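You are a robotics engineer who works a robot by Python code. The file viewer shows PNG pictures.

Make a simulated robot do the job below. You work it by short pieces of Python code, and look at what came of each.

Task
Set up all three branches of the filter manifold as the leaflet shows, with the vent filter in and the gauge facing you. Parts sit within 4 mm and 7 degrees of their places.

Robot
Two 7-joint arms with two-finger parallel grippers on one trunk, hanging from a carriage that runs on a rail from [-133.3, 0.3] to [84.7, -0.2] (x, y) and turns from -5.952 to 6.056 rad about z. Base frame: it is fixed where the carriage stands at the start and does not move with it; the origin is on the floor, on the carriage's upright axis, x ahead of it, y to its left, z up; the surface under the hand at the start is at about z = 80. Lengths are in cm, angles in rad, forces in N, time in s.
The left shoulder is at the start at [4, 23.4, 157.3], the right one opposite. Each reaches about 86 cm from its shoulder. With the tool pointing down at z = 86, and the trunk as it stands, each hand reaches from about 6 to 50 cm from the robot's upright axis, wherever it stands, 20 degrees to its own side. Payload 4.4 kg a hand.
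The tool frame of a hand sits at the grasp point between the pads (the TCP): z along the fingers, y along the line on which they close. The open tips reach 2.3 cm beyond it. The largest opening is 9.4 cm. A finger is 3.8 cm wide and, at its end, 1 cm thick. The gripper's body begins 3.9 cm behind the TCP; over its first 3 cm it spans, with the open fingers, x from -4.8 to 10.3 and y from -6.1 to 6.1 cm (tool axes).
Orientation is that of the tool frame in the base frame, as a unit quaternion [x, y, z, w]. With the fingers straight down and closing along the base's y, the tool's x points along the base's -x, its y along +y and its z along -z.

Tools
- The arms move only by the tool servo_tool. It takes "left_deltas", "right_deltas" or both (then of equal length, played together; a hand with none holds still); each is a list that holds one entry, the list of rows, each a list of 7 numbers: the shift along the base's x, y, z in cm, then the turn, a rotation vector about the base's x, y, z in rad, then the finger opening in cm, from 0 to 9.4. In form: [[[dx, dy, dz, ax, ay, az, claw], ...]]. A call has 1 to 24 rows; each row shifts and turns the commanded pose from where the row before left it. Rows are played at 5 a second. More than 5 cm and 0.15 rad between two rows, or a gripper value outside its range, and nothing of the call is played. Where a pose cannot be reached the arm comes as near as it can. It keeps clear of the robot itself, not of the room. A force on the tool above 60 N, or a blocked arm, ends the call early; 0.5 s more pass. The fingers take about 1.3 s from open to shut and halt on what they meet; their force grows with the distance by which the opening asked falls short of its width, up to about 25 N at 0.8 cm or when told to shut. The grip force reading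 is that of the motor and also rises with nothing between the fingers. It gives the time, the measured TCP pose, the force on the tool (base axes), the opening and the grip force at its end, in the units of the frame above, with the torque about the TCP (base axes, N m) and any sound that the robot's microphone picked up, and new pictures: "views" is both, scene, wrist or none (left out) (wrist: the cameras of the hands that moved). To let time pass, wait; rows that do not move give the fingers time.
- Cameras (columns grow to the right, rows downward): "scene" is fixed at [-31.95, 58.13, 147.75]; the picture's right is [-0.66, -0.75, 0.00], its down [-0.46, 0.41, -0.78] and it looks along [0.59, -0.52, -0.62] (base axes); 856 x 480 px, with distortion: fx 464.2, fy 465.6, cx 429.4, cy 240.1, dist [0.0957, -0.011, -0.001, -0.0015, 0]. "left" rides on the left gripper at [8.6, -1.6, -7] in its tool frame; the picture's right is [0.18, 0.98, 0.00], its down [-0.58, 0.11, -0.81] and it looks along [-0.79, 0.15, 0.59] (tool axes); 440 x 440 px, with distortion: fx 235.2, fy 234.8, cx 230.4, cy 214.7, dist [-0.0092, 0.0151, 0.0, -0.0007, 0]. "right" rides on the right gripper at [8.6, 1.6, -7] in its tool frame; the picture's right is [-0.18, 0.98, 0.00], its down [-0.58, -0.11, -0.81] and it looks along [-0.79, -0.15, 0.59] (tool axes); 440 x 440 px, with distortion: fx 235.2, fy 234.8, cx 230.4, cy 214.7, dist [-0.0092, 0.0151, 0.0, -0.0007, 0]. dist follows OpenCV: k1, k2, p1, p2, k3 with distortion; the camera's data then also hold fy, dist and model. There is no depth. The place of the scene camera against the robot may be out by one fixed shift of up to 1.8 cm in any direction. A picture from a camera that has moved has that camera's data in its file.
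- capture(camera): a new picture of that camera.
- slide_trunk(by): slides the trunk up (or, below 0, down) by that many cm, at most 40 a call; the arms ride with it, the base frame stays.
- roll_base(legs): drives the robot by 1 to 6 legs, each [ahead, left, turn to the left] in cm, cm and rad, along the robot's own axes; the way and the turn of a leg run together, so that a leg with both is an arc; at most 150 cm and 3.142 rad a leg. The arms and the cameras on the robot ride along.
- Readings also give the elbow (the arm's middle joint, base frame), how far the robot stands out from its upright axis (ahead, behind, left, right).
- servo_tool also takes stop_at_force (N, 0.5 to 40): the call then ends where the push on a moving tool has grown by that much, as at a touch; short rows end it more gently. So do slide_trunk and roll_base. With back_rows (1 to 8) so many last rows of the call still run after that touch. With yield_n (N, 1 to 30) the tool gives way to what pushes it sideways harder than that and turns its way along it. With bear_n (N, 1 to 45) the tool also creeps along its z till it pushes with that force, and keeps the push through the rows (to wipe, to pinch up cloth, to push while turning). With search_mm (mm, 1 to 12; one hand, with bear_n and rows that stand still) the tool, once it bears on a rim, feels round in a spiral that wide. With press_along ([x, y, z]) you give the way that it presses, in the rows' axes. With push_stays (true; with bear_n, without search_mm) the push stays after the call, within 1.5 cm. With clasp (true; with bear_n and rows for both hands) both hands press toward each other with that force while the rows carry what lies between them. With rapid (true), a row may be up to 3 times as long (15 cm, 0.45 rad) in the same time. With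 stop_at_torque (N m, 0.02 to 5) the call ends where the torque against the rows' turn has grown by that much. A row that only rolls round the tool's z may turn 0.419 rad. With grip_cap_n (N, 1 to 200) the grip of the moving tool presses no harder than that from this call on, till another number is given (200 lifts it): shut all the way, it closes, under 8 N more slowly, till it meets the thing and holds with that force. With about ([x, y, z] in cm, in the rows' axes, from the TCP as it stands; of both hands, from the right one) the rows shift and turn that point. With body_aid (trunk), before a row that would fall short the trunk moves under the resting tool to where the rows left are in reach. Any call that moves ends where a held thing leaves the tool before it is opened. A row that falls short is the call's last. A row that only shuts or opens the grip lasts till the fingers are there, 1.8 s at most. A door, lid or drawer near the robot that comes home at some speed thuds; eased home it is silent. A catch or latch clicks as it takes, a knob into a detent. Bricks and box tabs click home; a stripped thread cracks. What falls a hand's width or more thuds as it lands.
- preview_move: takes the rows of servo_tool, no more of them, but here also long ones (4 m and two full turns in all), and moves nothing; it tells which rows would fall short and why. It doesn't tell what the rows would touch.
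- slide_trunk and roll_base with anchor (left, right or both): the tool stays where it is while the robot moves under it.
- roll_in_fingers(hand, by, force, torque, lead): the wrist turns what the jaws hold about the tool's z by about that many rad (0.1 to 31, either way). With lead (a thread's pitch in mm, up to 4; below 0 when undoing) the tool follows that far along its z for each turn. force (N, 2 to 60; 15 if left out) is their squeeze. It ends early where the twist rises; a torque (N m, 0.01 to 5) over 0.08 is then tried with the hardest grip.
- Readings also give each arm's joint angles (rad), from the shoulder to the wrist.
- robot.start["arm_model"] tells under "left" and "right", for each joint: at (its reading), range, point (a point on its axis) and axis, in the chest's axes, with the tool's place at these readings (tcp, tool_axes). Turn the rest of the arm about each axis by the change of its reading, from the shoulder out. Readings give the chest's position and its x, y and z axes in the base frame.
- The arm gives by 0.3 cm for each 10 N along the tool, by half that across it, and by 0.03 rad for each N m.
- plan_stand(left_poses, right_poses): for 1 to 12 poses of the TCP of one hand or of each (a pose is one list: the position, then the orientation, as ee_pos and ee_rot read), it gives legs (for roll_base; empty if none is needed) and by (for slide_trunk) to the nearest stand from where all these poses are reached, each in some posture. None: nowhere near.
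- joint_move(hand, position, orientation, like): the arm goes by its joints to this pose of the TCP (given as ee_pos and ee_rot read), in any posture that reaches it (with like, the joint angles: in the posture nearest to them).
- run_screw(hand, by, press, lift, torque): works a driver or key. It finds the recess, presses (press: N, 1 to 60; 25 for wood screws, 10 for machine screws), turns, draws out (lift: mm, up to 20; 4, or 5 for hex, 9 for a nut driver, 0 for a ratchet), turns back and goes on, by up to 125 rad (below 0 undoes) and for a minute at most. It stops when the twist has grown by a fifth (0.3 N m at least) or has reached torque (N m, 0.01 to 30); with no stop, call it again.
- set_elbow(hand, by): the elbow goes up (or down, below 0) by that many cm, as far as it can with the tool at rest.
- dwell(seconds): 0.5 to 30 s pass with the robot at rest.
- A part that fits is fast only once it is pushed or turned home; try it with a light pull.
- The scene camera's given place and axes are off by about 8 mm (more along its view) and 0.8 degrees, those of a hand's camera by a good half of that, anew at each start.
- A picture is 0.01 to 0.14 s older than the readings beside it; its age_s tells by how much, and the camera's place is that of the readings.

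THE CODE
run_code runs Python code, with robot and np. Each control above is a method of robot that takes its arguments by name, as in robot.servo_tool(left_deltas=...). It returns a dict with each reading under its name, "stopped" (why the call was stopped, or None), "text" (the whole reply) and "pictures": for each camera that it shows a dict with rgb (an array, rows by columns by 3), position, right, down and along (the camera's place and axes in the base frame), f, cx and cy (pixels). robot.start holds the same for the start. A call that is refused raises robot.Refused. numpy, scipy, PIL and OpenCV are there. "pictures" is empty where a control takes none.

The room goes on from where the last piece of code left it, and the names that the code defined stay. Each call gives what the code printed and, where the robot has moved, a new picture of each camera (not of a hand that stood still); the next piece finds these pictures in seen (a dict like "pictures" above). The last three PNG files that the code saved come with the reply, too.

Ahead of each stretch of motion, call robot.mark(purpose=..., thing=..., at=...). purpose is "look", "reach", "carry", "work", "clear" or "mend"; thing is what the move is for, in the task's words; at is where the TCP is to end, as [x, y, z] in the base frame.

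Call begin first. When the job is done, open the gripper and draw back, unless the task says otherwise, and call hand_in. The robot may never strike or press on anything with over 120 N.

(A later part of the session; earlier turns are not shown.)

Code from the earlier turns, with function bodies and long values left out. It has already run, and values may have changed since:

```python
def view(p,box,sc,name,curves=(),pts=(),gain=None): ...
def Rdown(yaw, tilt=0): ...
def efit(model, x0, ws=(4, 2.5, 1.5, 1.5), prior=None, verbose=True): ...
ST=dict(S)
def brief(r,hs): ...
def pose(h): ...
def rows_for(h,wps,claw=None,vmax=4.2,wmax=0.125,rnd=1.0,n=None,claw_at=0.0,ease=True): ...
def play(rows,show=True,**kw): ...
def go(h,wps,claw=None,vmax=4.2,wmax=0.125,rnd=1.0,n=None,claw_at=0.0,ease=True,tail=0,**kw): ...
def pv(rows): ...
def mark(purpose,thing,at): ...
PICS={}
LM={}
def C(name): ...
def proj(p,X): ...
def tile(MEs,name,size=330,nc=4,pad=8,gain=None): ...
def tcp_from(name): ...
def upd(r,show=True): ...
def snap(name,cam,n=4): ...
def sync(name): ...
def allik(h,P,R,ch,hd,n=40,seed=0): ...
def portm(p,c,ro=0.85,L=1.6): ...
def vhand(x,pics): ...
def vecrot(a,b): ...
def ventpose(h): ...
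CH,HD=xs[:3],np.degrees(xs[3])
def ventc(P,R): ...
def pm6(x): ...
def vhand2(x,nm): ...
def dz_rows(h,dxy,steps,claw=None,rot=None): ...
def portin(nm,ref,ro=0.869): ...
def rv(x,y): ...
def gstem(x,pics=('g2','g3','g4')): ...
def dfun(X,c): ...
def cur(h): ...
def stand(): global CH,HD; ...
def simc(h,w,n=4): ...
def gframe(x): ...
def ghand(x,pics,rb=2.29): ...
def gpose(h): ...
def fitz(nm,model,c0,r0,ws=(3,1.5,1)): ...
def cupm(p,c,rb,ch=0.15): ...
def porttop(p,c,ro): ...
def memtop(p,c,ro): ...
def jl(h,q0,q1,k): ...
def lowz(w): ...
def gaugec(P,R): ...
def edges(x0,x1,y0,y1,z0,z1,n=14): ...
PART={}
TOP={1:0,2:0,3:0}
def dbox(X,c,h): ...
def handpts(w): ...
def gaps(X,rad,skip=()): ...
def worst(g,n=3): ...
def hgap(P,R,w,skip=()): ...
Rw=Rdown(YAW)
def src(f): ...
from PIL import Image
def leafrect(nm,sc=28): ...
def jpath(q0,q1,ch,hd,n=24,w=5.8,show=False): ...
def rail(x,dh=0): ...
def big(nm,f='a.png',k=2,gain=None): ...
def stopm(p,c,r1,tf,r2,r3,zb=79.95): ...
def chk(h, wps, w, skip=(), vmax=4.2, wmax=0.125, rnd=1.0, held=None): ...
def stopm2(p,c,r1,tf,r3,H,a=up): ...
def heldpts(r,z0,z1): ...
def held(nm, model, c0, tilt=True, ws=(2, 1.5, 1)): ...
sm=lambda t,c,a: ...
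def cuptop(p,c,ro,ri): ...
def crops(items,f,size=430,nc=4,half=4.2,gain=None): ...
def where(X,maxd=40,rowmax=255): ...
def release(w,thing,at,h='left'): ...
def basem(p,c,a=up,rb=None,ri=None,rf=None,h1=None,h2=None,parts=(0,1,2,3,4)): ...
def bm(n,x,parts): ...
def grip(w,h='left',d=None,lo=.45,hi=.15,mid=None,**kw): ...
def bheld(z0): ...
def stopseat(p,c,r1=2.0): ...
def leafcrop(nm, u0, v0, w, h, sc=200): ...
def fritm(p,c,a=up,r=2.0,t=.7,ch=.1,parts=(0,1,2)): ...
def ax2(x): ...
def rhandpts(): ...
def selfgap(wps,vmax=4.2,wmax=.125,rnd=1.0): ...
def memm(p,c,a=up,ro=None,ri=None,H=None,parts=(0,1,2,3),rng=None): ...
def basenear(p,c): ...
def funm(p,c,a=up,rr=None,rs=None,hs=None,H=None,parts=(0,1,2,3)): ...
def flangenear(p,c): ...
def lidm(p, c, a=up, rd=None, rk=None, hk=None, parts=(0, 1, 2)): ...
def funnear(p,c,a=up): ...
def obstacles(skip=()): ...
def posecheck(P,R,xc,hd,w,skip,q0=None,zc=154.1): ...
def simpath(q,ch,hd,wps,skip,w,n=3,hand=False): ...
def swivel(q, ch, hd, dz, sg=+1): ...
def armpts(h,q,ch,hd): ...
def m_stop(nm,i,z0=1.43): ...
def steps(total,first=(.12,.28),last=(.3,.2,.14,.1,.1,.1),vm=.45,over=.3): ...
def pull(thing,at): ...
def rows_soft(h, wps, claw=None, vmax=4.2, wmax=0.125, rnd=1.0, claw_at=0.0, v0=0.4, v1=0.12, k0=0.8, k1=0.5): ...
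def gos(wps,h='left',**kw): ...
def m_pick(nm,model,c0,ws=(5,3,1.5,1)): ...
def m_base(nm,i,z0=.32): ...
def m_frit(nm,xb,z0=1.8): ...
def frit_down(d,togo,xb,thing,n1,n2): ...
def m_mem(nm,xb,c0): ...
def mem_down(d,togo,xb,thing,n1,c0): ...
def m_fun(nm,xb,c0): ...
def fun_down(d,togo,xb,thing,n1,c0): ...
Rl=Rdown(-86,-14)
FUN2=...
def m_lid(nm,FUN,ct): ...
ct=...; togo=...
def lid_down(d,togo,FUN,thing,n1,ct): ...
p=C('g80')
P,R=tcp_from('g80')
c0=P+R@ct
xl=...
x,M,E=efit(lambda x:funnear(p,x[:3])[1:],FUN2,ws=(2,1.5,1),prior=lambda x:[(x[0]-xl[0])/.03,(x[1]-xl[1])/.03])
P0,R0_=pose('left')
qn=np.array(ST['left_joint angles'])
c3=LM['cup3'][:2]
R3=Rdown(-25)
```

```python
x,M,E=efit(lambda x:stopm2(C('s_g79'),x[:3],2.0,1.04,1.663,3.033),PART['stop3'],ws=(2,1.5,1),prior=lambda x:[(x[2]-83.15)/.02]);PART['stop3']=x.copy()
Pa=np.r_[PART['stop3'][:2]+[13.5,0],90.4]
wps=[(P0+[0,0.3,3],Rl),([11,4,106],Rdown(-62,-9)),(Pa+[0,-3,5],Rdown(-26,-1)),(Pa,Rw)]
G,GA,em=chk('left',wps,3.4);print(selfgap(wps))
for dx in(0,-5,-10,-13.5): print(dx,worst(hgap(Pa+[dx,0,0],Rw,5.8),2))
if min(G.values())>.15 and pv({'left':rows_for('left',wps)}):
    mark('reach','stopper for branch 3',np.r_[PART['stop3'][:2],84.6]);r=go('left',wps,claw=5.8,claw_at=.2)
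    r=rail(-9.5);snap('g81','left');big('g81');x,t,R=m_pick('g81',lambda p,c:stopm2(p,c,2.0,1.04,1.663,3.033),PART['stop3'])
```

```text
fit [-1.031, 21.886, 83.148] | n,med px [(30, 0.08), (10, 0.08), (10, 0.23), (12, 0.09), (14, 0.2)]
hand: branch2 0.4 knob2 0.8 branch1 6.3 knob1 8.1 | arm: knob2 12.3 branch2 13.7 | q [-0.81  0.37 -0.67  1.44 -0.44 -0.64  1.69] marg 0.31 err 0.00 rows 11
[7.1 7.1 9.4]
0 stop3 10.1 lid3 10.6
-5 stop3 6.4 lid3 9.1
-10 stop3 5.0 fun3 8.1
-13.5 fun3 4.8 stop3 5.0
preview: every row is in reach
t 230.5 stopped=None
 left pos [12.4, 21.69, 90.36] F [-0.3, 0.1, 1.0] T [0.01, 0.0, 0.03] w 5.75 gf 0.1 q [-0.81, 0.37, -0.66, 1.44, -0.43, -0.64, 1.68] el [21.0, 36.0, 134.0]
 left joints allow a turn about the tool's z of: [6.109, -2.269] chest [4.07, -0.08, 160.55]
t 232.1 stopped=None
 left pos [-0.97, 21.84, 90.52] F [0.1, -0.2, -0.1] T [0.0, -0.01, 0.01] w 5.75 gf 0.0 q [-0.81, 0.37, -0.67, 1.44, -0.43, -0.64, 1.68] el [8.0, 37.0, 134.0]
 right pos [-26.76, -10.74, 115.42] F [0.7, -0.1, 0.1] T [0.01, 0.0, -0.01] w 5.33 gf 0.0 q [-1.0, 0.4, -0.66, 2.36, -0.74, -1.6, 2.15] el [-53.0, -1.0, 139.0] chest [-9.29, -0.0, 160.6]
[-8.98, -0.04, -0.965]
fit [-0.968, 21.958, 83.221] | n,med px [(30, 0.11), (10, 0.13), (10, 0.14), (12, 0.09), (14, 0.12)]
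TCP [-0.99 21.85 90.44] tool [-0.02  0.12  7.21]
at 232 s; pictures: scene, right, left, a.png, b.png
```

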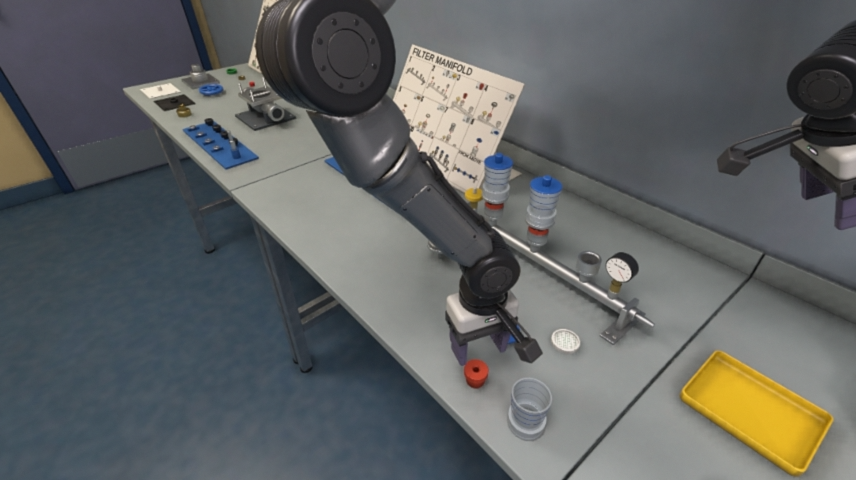

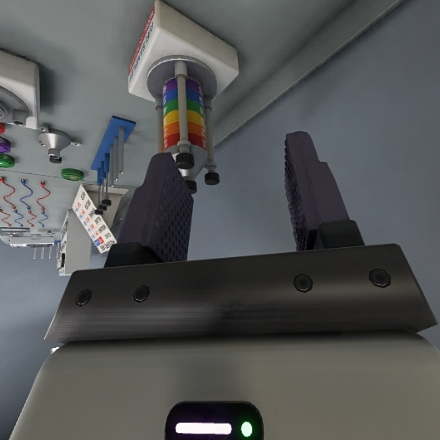

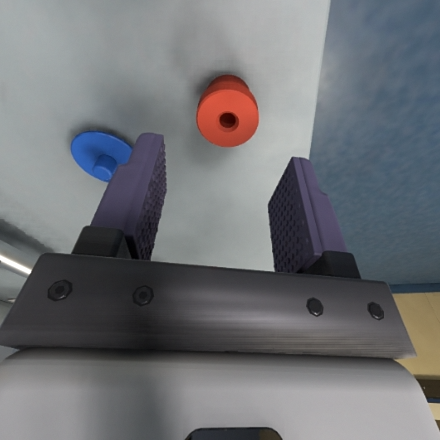

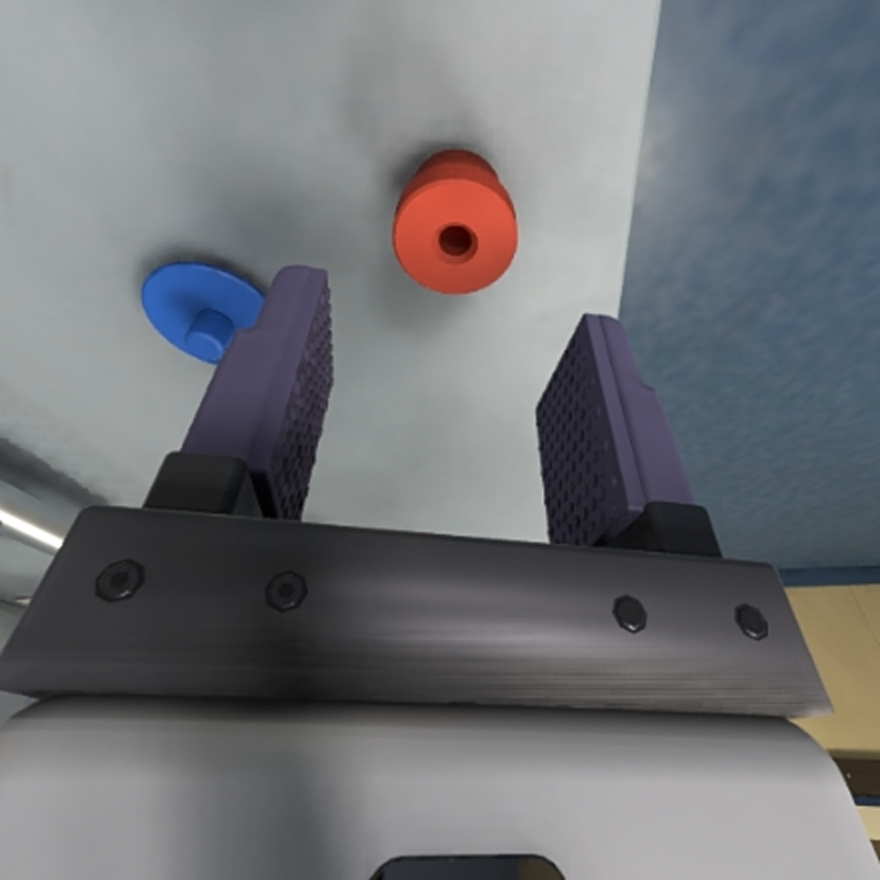

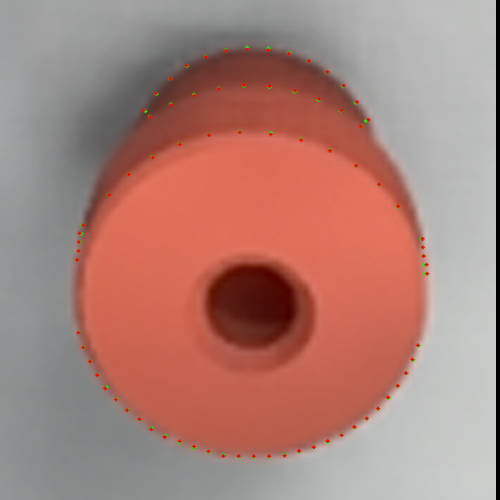

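```python
mark('reach','stopper for branch 3',np.r_[x[:2],84.65])
r=upd(robot.slide_trunk(by=-5.75),False);brief(r,['left','right'])
snap('g82','left');x,t,R=m_pick('g82',lambda p,c:stopm2(p,c,2.0,1.04,1.663,3.033),x)
sync('g82');P0,_=pose('left');d=R@[0,t[1],t[2]-1.42];Ph=np.r_[LM['cup3'][:2]+[-.02,-.02],95.75]
wps=[(P0+d+[0,0,5.5],Rw),([-1.2,6,96.5],Rw),(Ph+[0,2,2.0],Rw),(Ph+[0,0,1.1],Rw),(Ph,Rw)]
G,GA,em=chk('left',wps,4.0,skip=('stop3',),held=heldpts(1.65,2.3,4.65));print(selfgap(wps))
if np.abs(d).max()<.45 and pv({'left':rows_soft('left',wps)}) and min(G.values())>.35:
    if grip(4.0,d=d,mid=5.3):
        PART.pop('stop3');mark('carry','stopper for branch 3',Ph);cur('left');r=gos(wps)
        snap('g83','left');snap('s24','scene');big('g83','b.png');d,togo=m_stop('g83',3)
```

```text
t 233.4 stopped=None
 left pos [-1.1, 21.87, 84.73] F [-0.5, -0.1, 0.8] T [0.0, -0.01, -0.02] w 5.75 gf 0.1 q [-0.82, 0.37, -0.66, 1.44, -0.43, -0.64, 1.67] el [8.0, 37.0, 128.0]
 right pos [-26.82, -10.7, 109.7] F [0.1, -0.4, 0.0] T [-0.03, 0.0, -0.01] w 5.33 gf 0.1 q [-1.0, 0.4, -0.66, 2.36, -0.74, -1.6, 2.15] el [-53.0, -1.0, 134.0] chest [-9.46, 0.02, 154.94]
fit [-0.998, 22.008, 83.155] | n,med px [(30, 0.15), (10, 0.15), (10, 0.07), (12, 0.09), (14, 0.13)]
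TCP [-1.07 21.92 84.69] tool [-0.05  0.11  1.54]
hand: cup3 0.6 gauge 0.7 fun3 3.1 branch2 3.9 | arm: branch2 9.0 knob2 9.4 | q [-0.49  0.08 -0.74  1.81 -0.27 -1.39  1.36] marg 0.25 err 0.00 rows 9
[ 8.8  5.8 12. ]
preview: every row is in reach
t 234.6 stopped=None
 left pos [-0.9, 21.95, 84.5] F [0.0, -0.4, 0.5] T [0.01, -0.01, 0.03] w 3.8 gf 25.1 q [-0.81, 0.36, -0.66, 1.43, -0.43, -0.63, 1.67] el [8.0, 37.0, 129.0]
 left joints allow a turn about the tool's z of: [6.109, -2.269] chest [-9.46, 0.02, 154.94]
grip ok True
t 237.6 stopped=None
 left pos [-1.47, -7.68, 95.79] F [-0.4, -0.2, -0.3] T [0.0, 0.0, 0.01] w 3.8 gf 24.2 q [-0.5, 0.07, -0.73, 1.81, -0.28, -1.39, 1.36] el [4.0, 24.0, 121.0]
 left joints allow a turn about the tool's z of: [6.109, -0.698] chest [-9.46, -0.03, 154.84]
fit [0.187, 0.01, 1.395, 0.021, -0.008] | n,med px [(0, 0), (5, 0.25), (5, 0.25), (5, 0.04)]
fit [-1.246, -7.568, 2.095, 1.748] | n,med px [(35, 0.14), (26, 0.17), (10, 0.53)]
TCP [-1.46 -7.62 95.79] tip [-1.55 -7.55 91.25] cup [-1.25 -7.57] d [ 0.31 -0.02] tilt [-1.45  0.1 ] to go 2.86
at 238 s; pictures: scene, right, left, b.png, a.png
```

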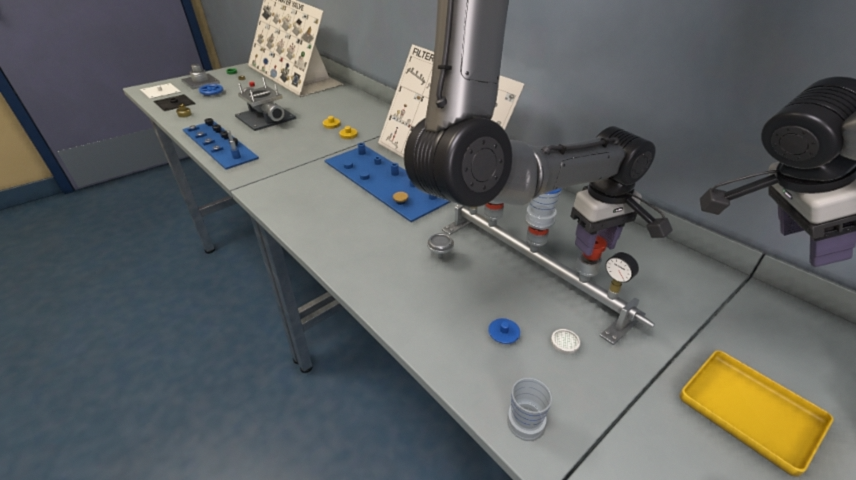

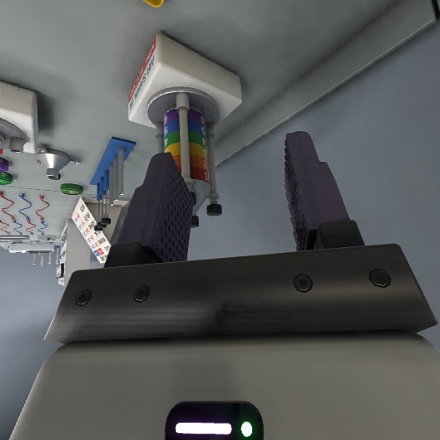

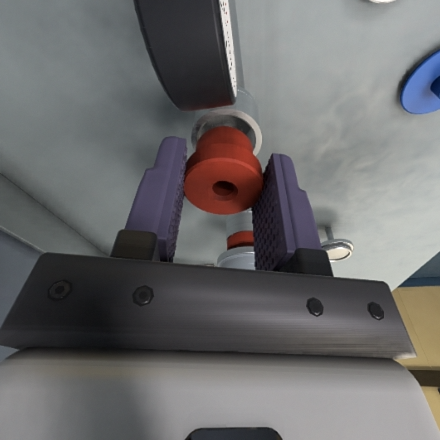

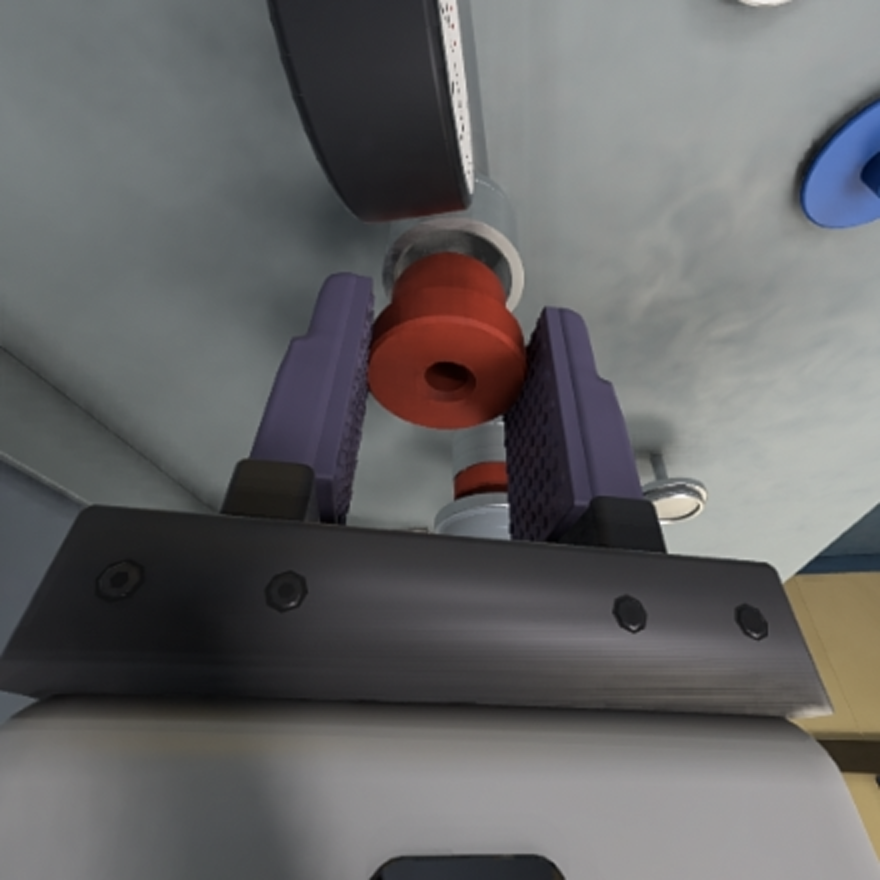

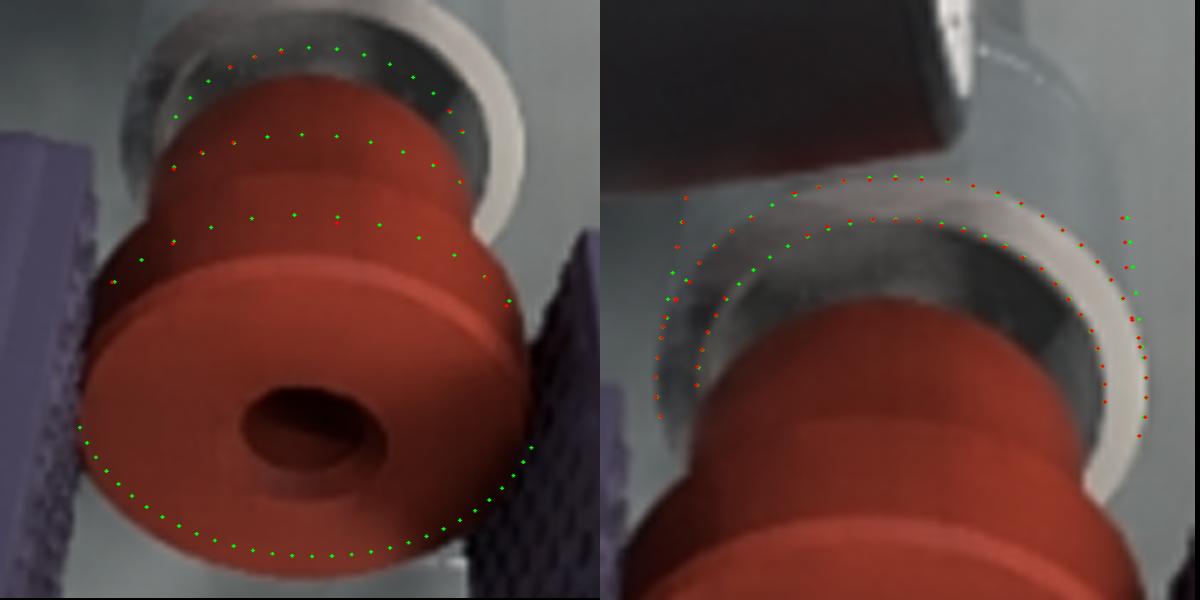

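```python
def m_stop(nm,i,c0):
    p=C(nm);P,R=tcp_from(nm);cS,aS,M1,E1=held(nm,sm,c0,ws=(4,2.5,1.5,1))
    x,M,E=efit(lambda x:cuptop(p,np.r_[x[:2],90.5],x[2],x[3])[:2],np.r_[LM['cup%d'%i][:2],2.09,1.74],ws=(3,2,1.5,1),prior=lambda x:[(x[2]-2.085)/.02,(x[3]-1.735)/.02])
    tip=P+R@(cS-aS*3.15);d=x[:2]-tip[:2];print('TCP',P,'tip',tip,'cup',x[:2],'d',d,'tilt',np.degrees(R@aS)[:2],'to go %.2f'%(P[2]-cS[2]-1.04-90.5));tile([(M1,E1),(M,E)],'a.png',size=600);return d,P[2]-cS[2]-1.04-90.5
d,togo=m_stop('g83',3,[-.1,0,1.33])
P,R=tcp_from('g83');print(worst(hgap(np.r_[P[:2]+d,92.8],Rw,3.9),3),worst(hgap(np.r_[P[:2]+d,92.8],Rw,4.8),3))
```

```text
fit [-0.094, 0.013, 1.308, 0.006, 0.003] | n,med px [(21, 0.11), (10, 0.21), (12, 0.07), (10, 0.12)]
fit [-1.244, -7.567, 2.1, 1.749] | n,med px [(34, 0.1), (27, 0.16)]
TCP [-1.46 -7.62 95.79] tip [-1.35 -7.66 91.34] cup [-1.24 -7.57] d [0.1  0.09] tilt [-0.4   0.36] to go 2.94
cup3 0.0 gauge 1.0 neck3 3.6 cup3 0.3 gauge 1.0 neck3 3.8
at 238 s; pictures: a.png
```

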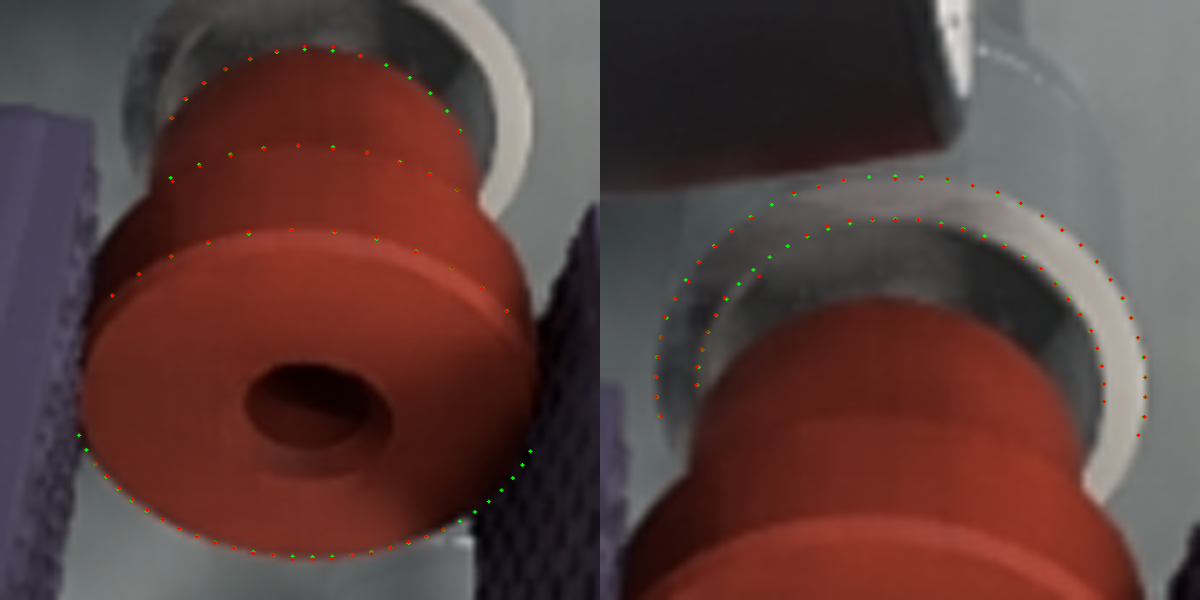

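```python
at=[-1.36,-7.54,92.85];mark('carry','stopper for branch 3',at)
r=play(dz_rows('left',(0.09,0.08),steps(togo,over=.3)),stop_at_force=7)
if 'snap' in str(r.get('heard')): r=pull('stopper for branch 3',at)
snap('g84','left');big('g84');print(tcp_from('g84')[0])
```

```text
t 240.8 stopped=stopped in row 13 (left hand): the force on the tool changed by as much as was asked; the commanded pose now lies on the row's line, as far along as the tool got
 left pos [-1.37, -7.53, 92.78] F [-1.5, -2.4, 0.3] T [-0.06, 0.02, 0.03] w 3.8 gf 24.8 q [-0.48, 0.07, -0.72, 1.71, -0.27, -1.3, 1.36] el [4.0, 23.0, 120.0]
 left joints allow a turn about the tool's z of: [5.934, -0.698]
 stopped in row 13 (left hand): the force on the tool changed by as much as was asked; the commanded pose now lies on the row's line, as far along as the tool got chest [-9.48, -0.05, 154.84]
[-1.31 -7.52 92.87]
at 241 s; pictures: scene, left, a.png
```

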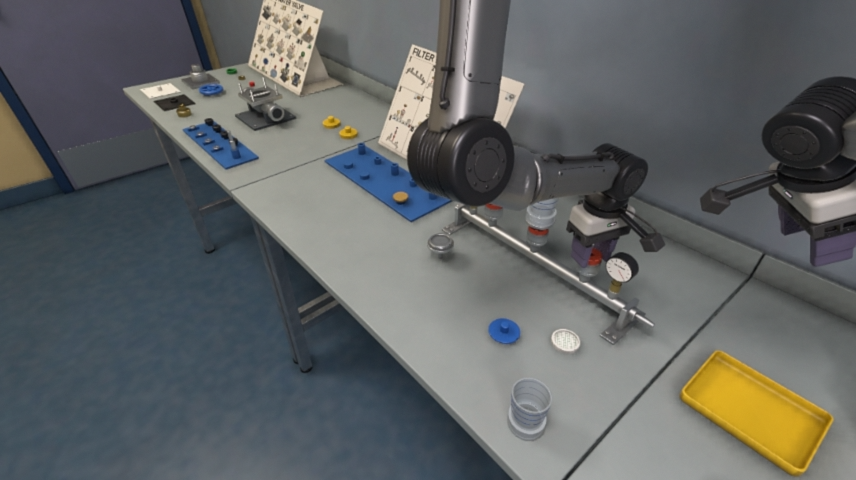

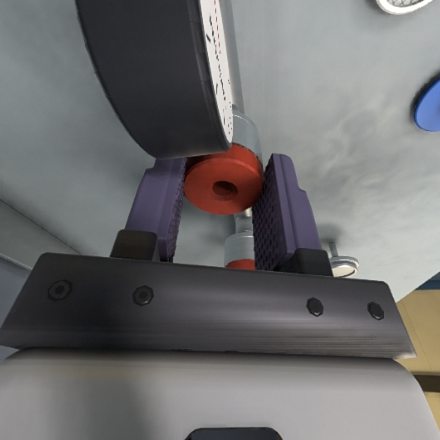

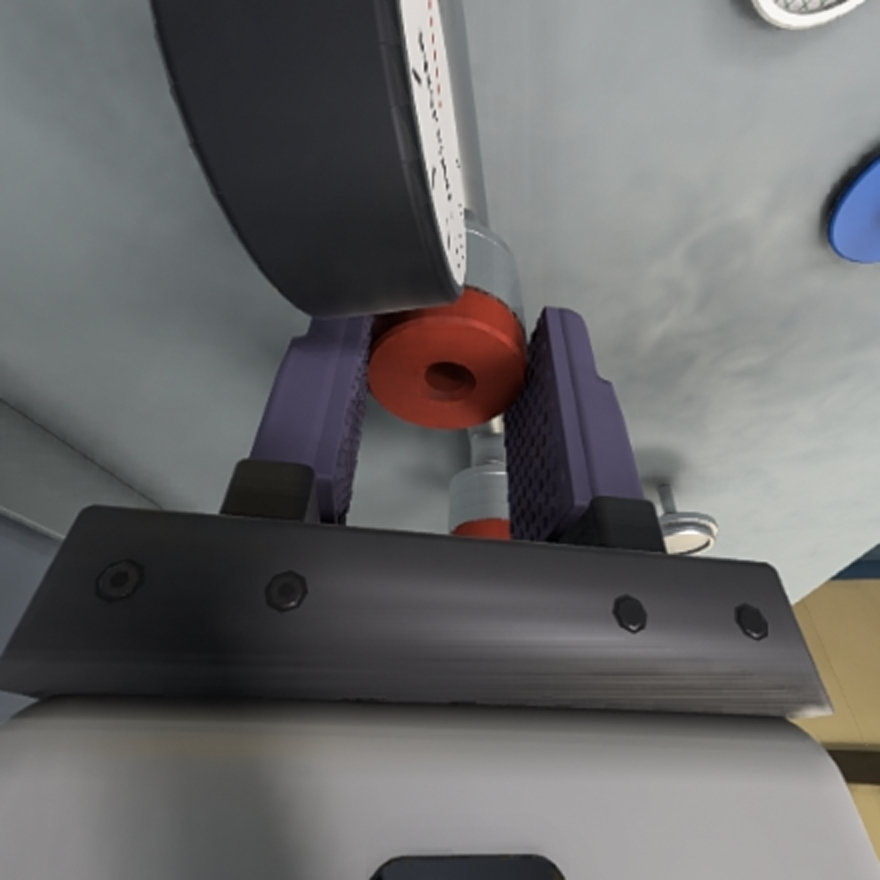

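```python
mark('work','stopper for branch 3',at)
r=play({'left':[[0,0,0,0,0,0,0.0]]*4},bear_n=15,press_along=[0,0,-1])
snap('g85','left');print(tcp_from('g85')[0]);cS,aS,M1,E1=held('g85',lambda t,c,a:sm(t,c,a)[:1]+sm(t,c,a)[2:3],[-.094,.013,1.308],ws=(2,1.5,1),tilt=False)
Image.fromarray(np.hstack([view(PICS[n],(170,115,285,225),5.5,None,gain=.75) for n in('g53','g84','g85')])).save('a.png')
```

```text
t 241.7 stopped=None
 left pos [-1.37, -7.54, 92.77] F [-2.3, -1.5, 14.4] T [0.23, 0.01, 0.06] w 3.8 gf 24.9 q [-0.48, 0.06, -0.72, 1.7, -0.27, -1.31, 1.36] el [4.0, 23.0, 120.0]
 left_mean force: [-1.87, -1.1, 13.59]
 right_mean force: [0.11, 0.03, 0.03]
 left joints allow a turn about the tool's z of: [5.934, -0.698] chest [-9.47, -0.05, 154.85]
[-1.35 -7.53 92.83]
fit [-0.082, 0.008, 1.298, 0.0, 0.0] | n,med px [(20, 0.14), (12, 0.09)]
at 242 s; pictures: scene, a.png
```

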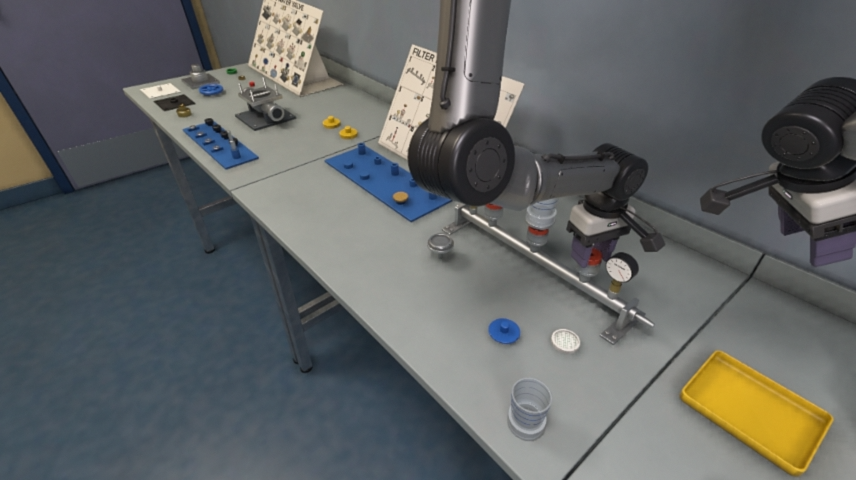

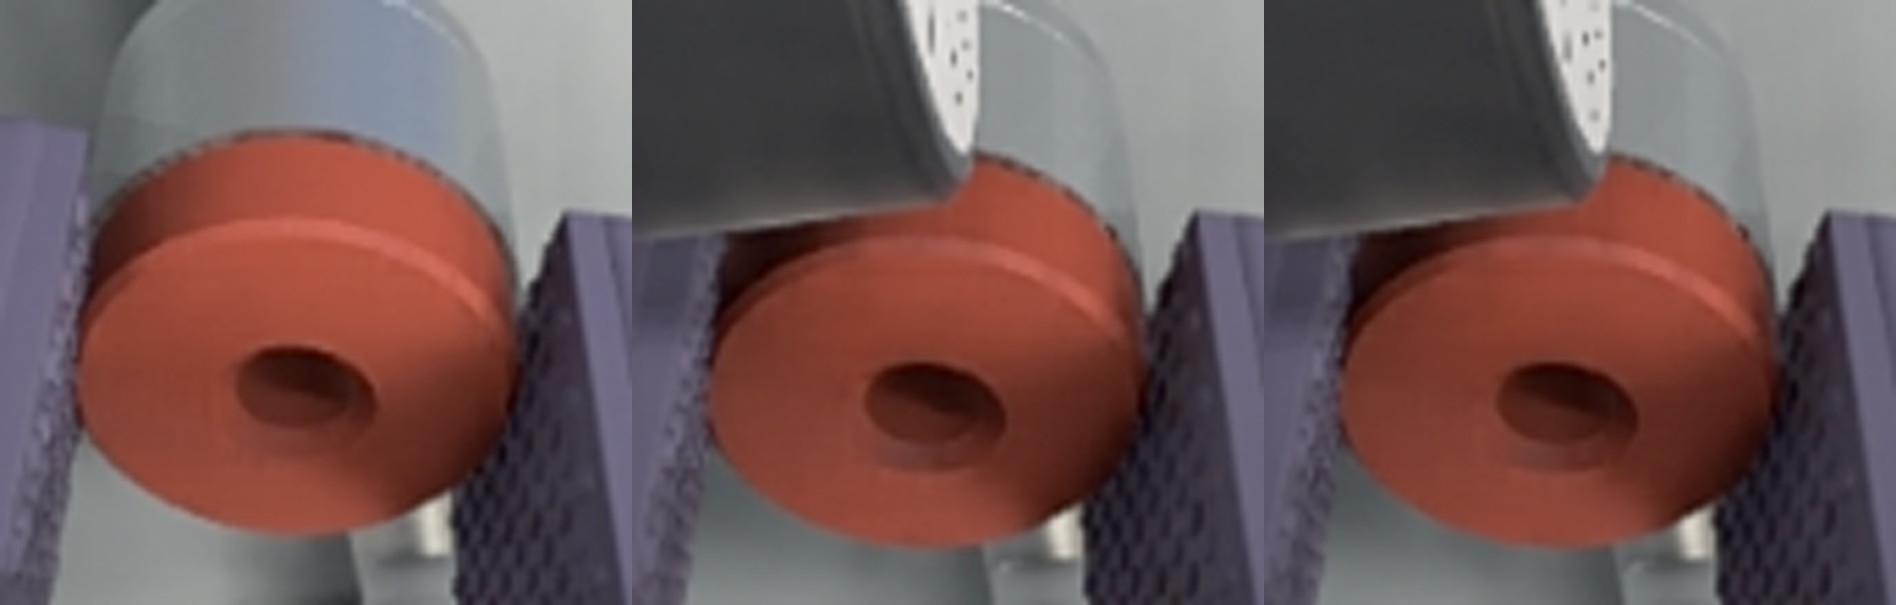

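```python
mark('mend','stopper for branch 3',[-1.36,-7.54,93.15])
r=play({'left':[[0,0,.25,0,0,0,0.0],[0,0,0,0,0,0,4.6],[0,0,.32,0,0,0,4.6],[0,0,0,0,0,0,0.0]]})
snap('g86','left');print(tcp_from('g86')[0]);cS,aS,M1,E1=held('g86',lambda t,c,a:sm(t,c,a)[:1],[-.09,.01,1.62],ws=(4,2.5,1.5,1),tilt=False)
if 1.45<cS[2]<1.95 and 3.6<r['left_width']<4.05:
    mark('work','stopper for branch 3',[-1.36,-7.54,93.1])
    r=play(dz_rows('left',(0,0),[.08,.08,.08,.08,.08,.08]),stop_at_force=10)
    if 'snap' in str(r.get('heard')): r=pull('stopper for branch 3',[-1.36,-7.54,93.15])
snap('g87','left');big('g87')
```

```text
t 243.2 stopped=None
 left pos [-1.25, -7.56, 92.63] F [-3.2, -5.1, -1.1] T [0.0, -0.02, -0.01] w 4.12 gf 25.0 q [-0.48, 0.06, -0.71, 1.7, -0.27, -1.3, 1.36] el [4.0, 23.0, 120.0]
 left joints allow a turn about the tool's z of: [5.934, -0.698] chest [-9.5, -0.07, 154.83]
[-1.3  -7.53 92.69]
fit [-0.152, 0.045, 1.249, 0.0, -0.0] | n,med px [(24, 0.15)]
at 243 s; pictures: scene, left, a.png
```

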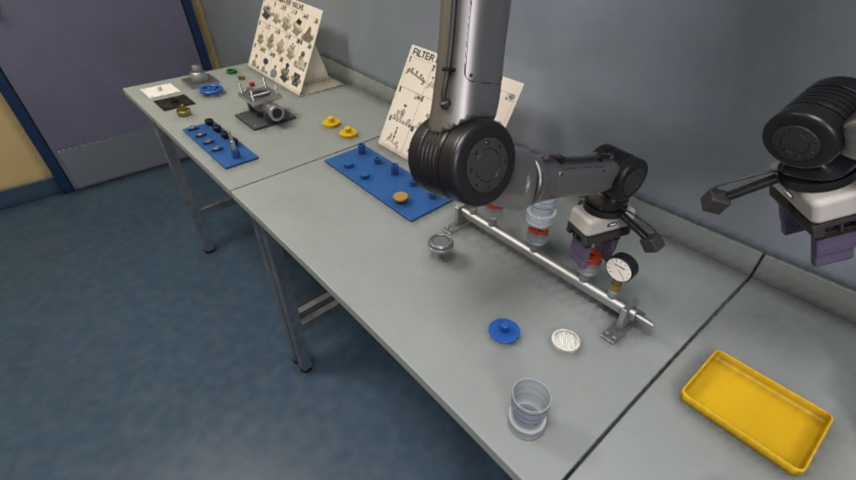

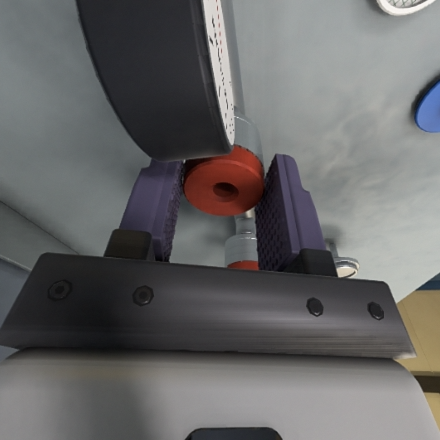

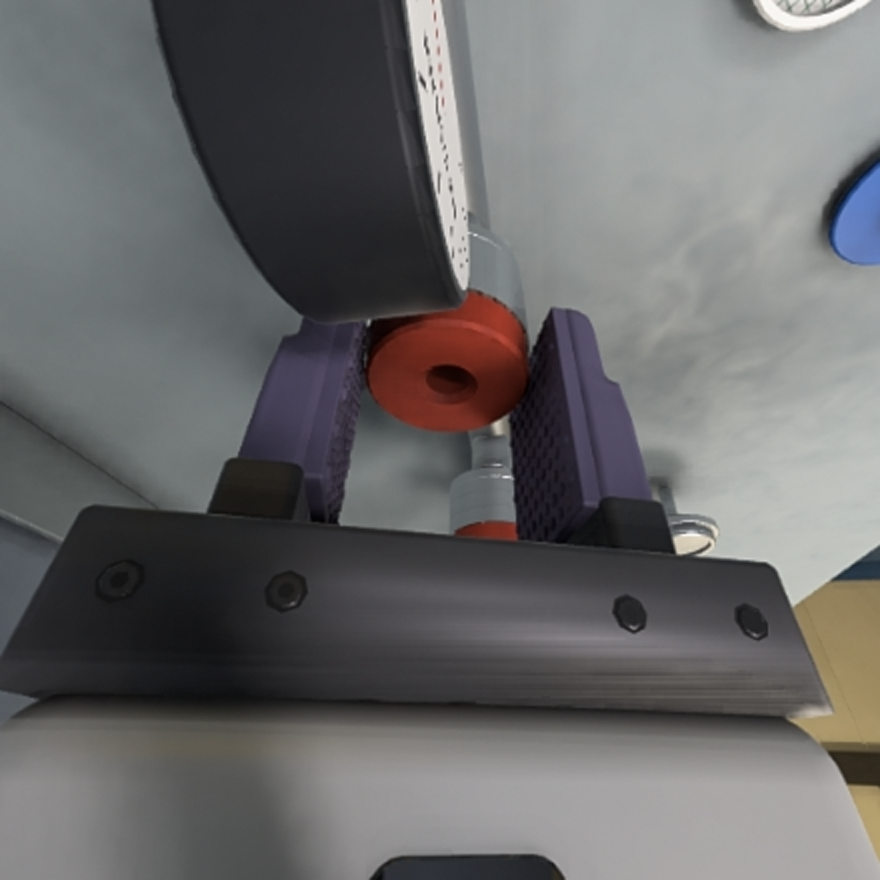

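```python
mark('mend','stopper for branch 3',[-1.33,-7.56,93.15])
r=play({'left':[[0,0,0,0,0,0,4.8],[-.04,-.07,.46,0,0,0,4.8],[0,0,0,0,0,0,4.8]]})
snap('g88','left');P,R=tcp_from('g88');print(P);cS,aS,M1,E1=held('g88',lambda t,c,a:sm(t,c,a)[:1]+sm(t,c,a)[2:3],[-.12,.04,1.68],ws=(4,2.5,1.5,1),tilt=False);tile([(M1,E1)],'a.png',size=600,gain=.75)
```

```text
t 245.6 stopped=None
 left pos [-1.13, -7.38, 93.51] F [-0.3, 0.1, 0.7] T [0.02, -0.02, 0.01] w 4.82 gf 0.1 q [-0.48, 0.07, -0.71, 1.73, -0.27, -1.32, 1.36] el [4.0, 23.0, 121.0]
 left joints allow a turn about the tool's z of: [6.109, -0.698] chest [-9.46, -0.03, 154.84]
[-1.24 -7.37 93.46]
fit [-0.1, -0.169, 1.945, -0.0, 0.0] | n,med px [(28, 0.07), (12, 0.06)]
at 246 s; pictures: scene, left, a.png
```

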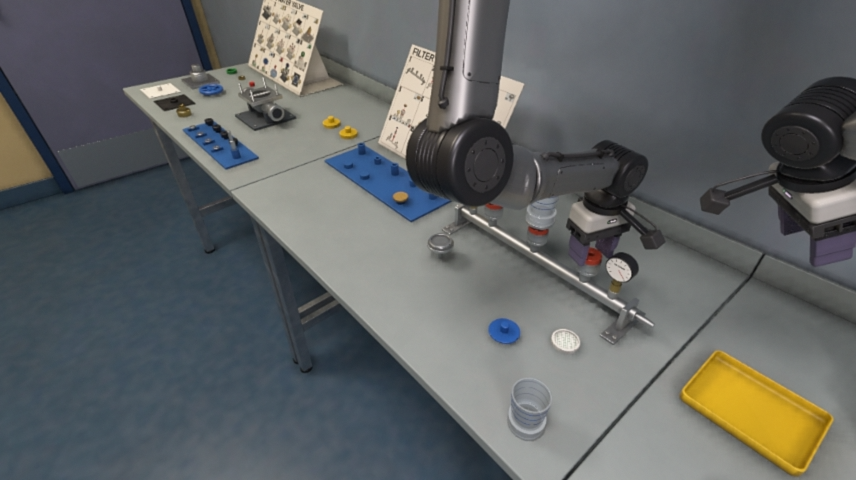

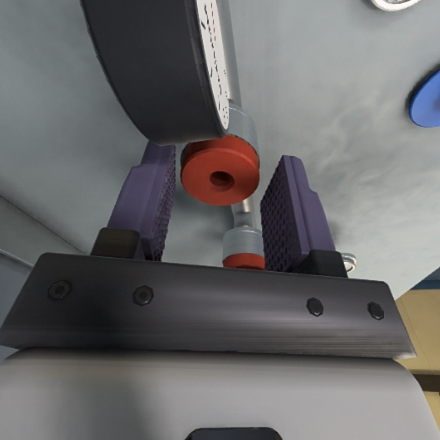

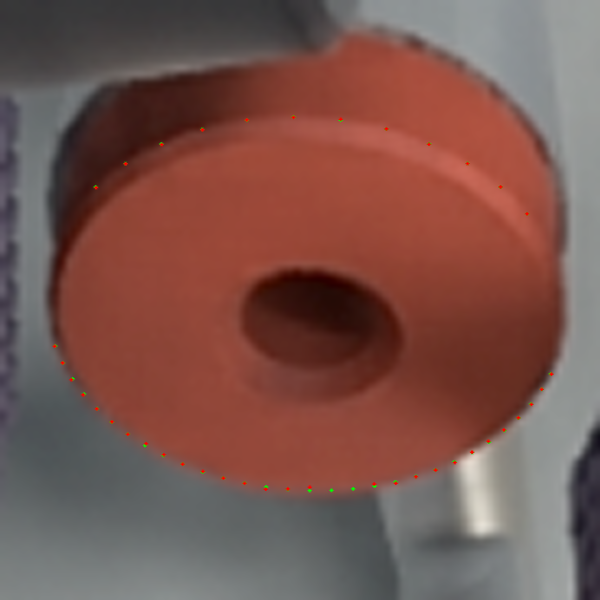

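```python
d=R@[0,-.16,.28]
if grip(4.0,d=d,mid=4.8):
    snap('g89','left');cS,aS,M1,E1=held('g89',lambda t,c,a:sm(t,c,a)[:1],[-.1,.0,1.66],ws=(4,2.5,1.5,1),tilt=False)
    if 1.42<cS[2]<1.95:
        mark('work','stopper for branch 3',[-1.33,-7.54,93.15])
        r=play(dz_rows('left',(0,0),[.08,.08,.08,.08,.08,.08]),stop_at_force=10)
        if 'snap' in str(r.get('heard')): r=pull('stopper for branch 3',[-1.33,-7.54,93.2])
snap('g90','left');big('g90')
```

```text
t 246.5 stopped=None
 left pos [-1.31, -7.67, 93.09] F [-0.1, 0.1, -0.2] T [-0.02, 0.03, -0.03] w 3.8 gf 25.4 q [-0.48, 0.06, -0.71, 1.72, -0.27, -1.31, 1.36] el [4.0, 23.0, 121.0]
 left joints allow a turn about the tool's z of: [5.934, -0.698]
 heard: snap chest [-9.47, -0.03, 154.84]
grip ok True
fit [-0.07, 0.009, 1.639, 0.0, -0.0] | n,med px [(20, 0.11)]
t 248.1 stopped=stopped in row 5 (left hand): the force on the tool changed by as much as was asked; the commanded pose now lies on the row's line, as far along as the tool got
 left pos [-1.31, -7.68, 93.09] F [0.4, 0.3, 0.0] T [-0.02, -0.02, 0.01] w 3.8 gf 24.8 q [-0.48, 0.06, -0.71, 1.72, -0.27, -1.31, 1.36] el [4.0, 23.0, 121.0]
 left joints allow a turn about the tool's z of: [5.934, -0.698]
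 stopped in row 5 (left hand): the force on the tool changed by as much as was asked; the commanded pose now lies on the row's line, as far along as the tool got chest [-9.46, -0.03, 154.84]
at 248 s; pictures: scene, left, a.png
```

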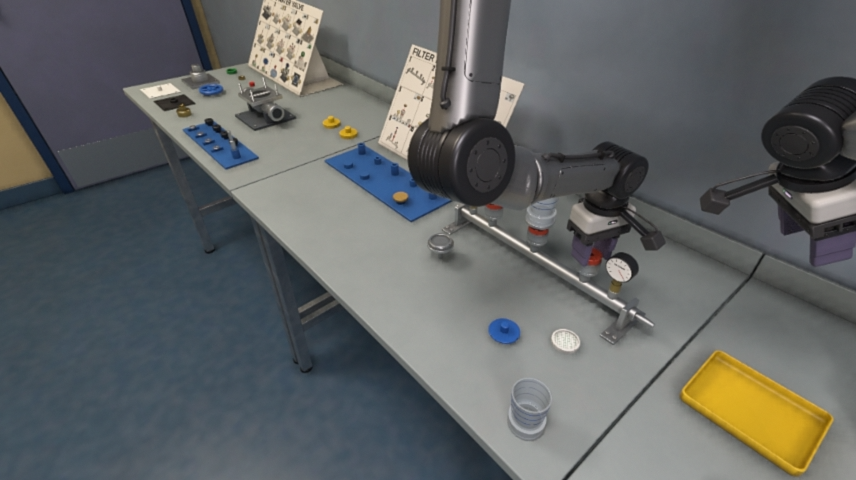

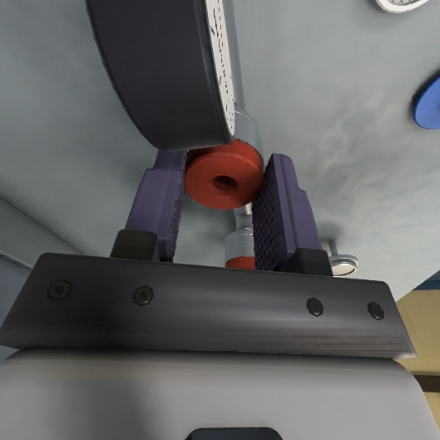

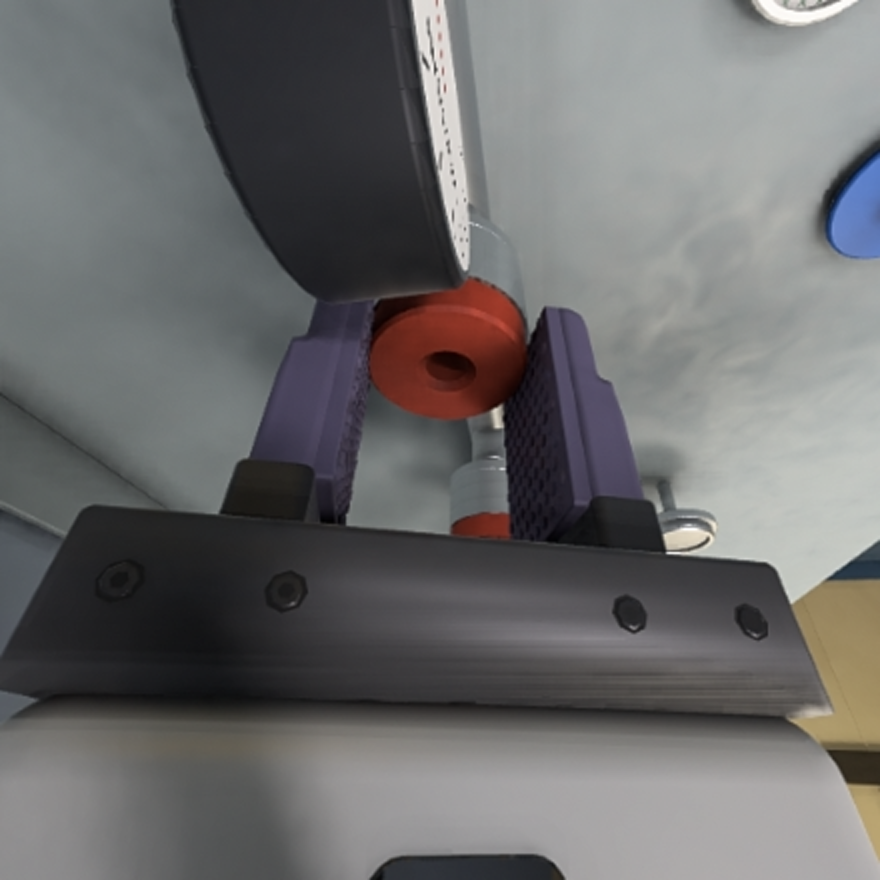

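```python
mark('work','stopper for branch 3',[-1.33,-7.6,93.2])
r=play(dz_rows('left',(0,0),[-.04,-.04,-.04,0,0]),stop_at_force=5.5)
snap('g91','left');print(tcp_from('g91')[0],tcp_from('g90')[0])
Image.fromarray(np.hstack([view(PICS[n],(170,105,285,215),6,None,gain=.75) for n in('g90','g91')])).save('a.png')
```

```text
t 249.8 stopped=None
 left pos [-1.31, -7.67, 93.09] F [0.8, -0.9, -2.9] T [-0.01, 0.01, 0.02] w 3.8 gf 25.6 q [-0.48, 0.06, -0.71, 1.72, -0.27, -1.31, 1.36] el [4.0, 23.0, 121.0]
 left_mean force: [-0.24, -0.29, -0.52]
 right_mean force: [0.02, -0.18, 0.05]
 left joints allow a turn about the tool's z of: [5.934, -0.698] chest [-9.47, -0.03, 154.83]
[-1.31 -7.59 93.13] [-1.31 -7.6  93.13]
at 250 s; pictures: scene, a.png
```

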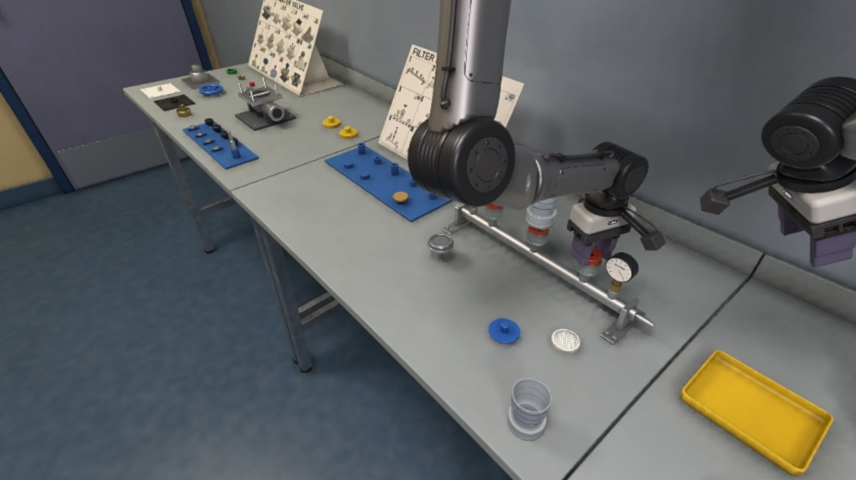

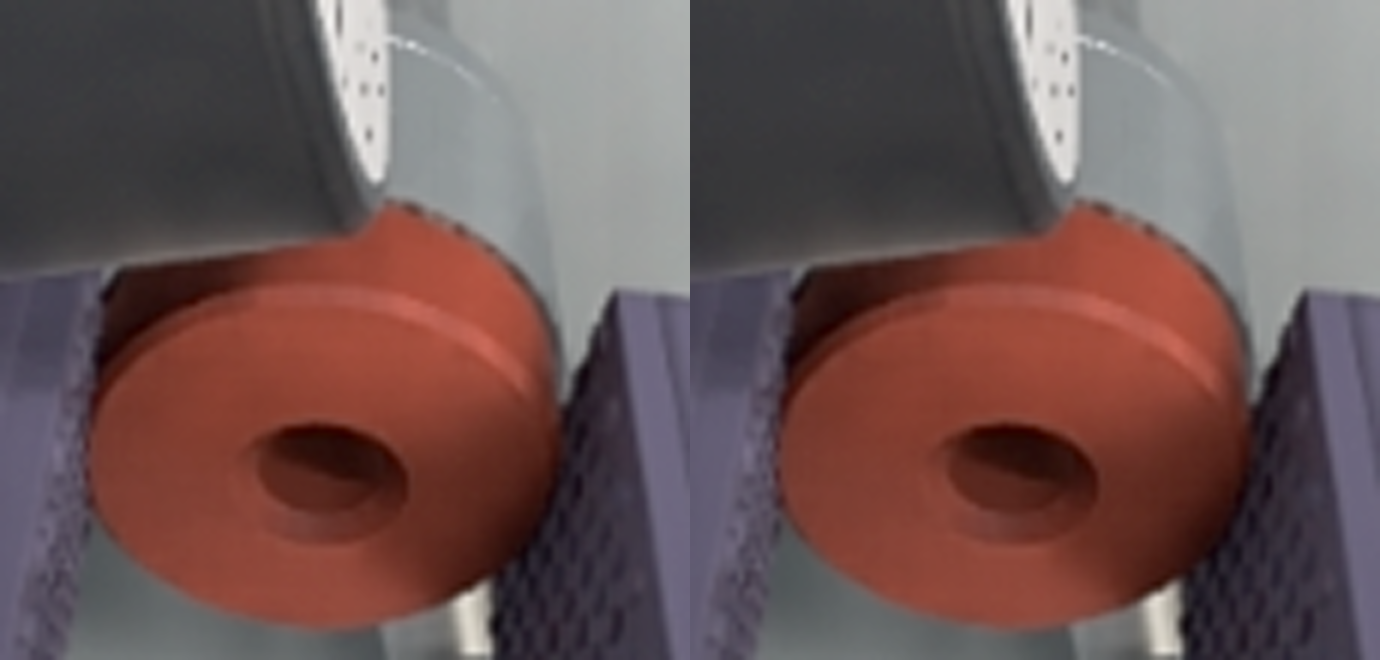

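```python
TOP[3]=91.7;cur('left');P0,_=pose('left');Pg=np.r_[PART['base3'][:2],85.55]
wps=[(P0+[0.2,0,3.2],Rw),([2.5,4.5,96.5],Rw),([18,6,94.5],Rw),(Pg+[0,0,5.5],Rw),(Pg,Rw)]
G,GA,em=chk('left',wps,8.6,skip=('branch3',));G2,_,_=chk('left',wps,4.8);rw=rows_soft('left',wps,claw=8.6,claw_at=.25);print(selfgap(wps))
if pv({'left':rw}) and min(G.values())>.9 and G2['gauge']>.8:
    release(4.8,'stopper for branch 3',P0)
    mark('reach','steel base for branch 3',Pg);r=gos(wps,claw=8.6,claw_at=.25)
    snap('g92','left');big('g92');x,t,R=m_pick('g92',basem,PART['base3'])
```

```text
hand: gauge 1.0 base3 1.5 cup3 2.1 branch2 3.4 | arm: branch1 5.0 branch2 7.0 | q [-0.39  0.56 -0.47  1.52  0.33 -0.92  1.08] marg 0.45 err 0.00 rows 11
hand: base3 -0.4 branch3 0.2 cup3 0.4 gauge 1.1 | arm: branch1 5.0 branch2 7.0 | q [-0.39  0.56 -0.47  1.52  0.33 -0.92  1.08] marg 0.45 err 0.00 rows 11
[ 9.3  7.4 13.3]
preview: every row is in reach
t 254.6 stopped=None
 left pos [26.24, 5.0, 85.55] F [1.0, 0.1, -0.6] T [-0.01, 0.01, 0.01] w 8.63 gf 0.0 q [-0.4, 0.55, -0.45, 1.52, 0.33, -0.93, 1.06] el [21.0, 29.0, 124.0]
 left joints allow a turn about the tool's z of: [5.76, -2.618] chest [-9.4, 0.1, 154.85]
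fit [26.288, 5.036, 85.16] | n,med px [(16, 0.28), (22, 0.09), (9, 0.11), (21, 0.12), (13, 0.29)]
TCP [26.32  5.07 85.55] tool [ 0.02 -0.04  0.39]
at 255 s; pictures: scene, left, a.png, b.png
```

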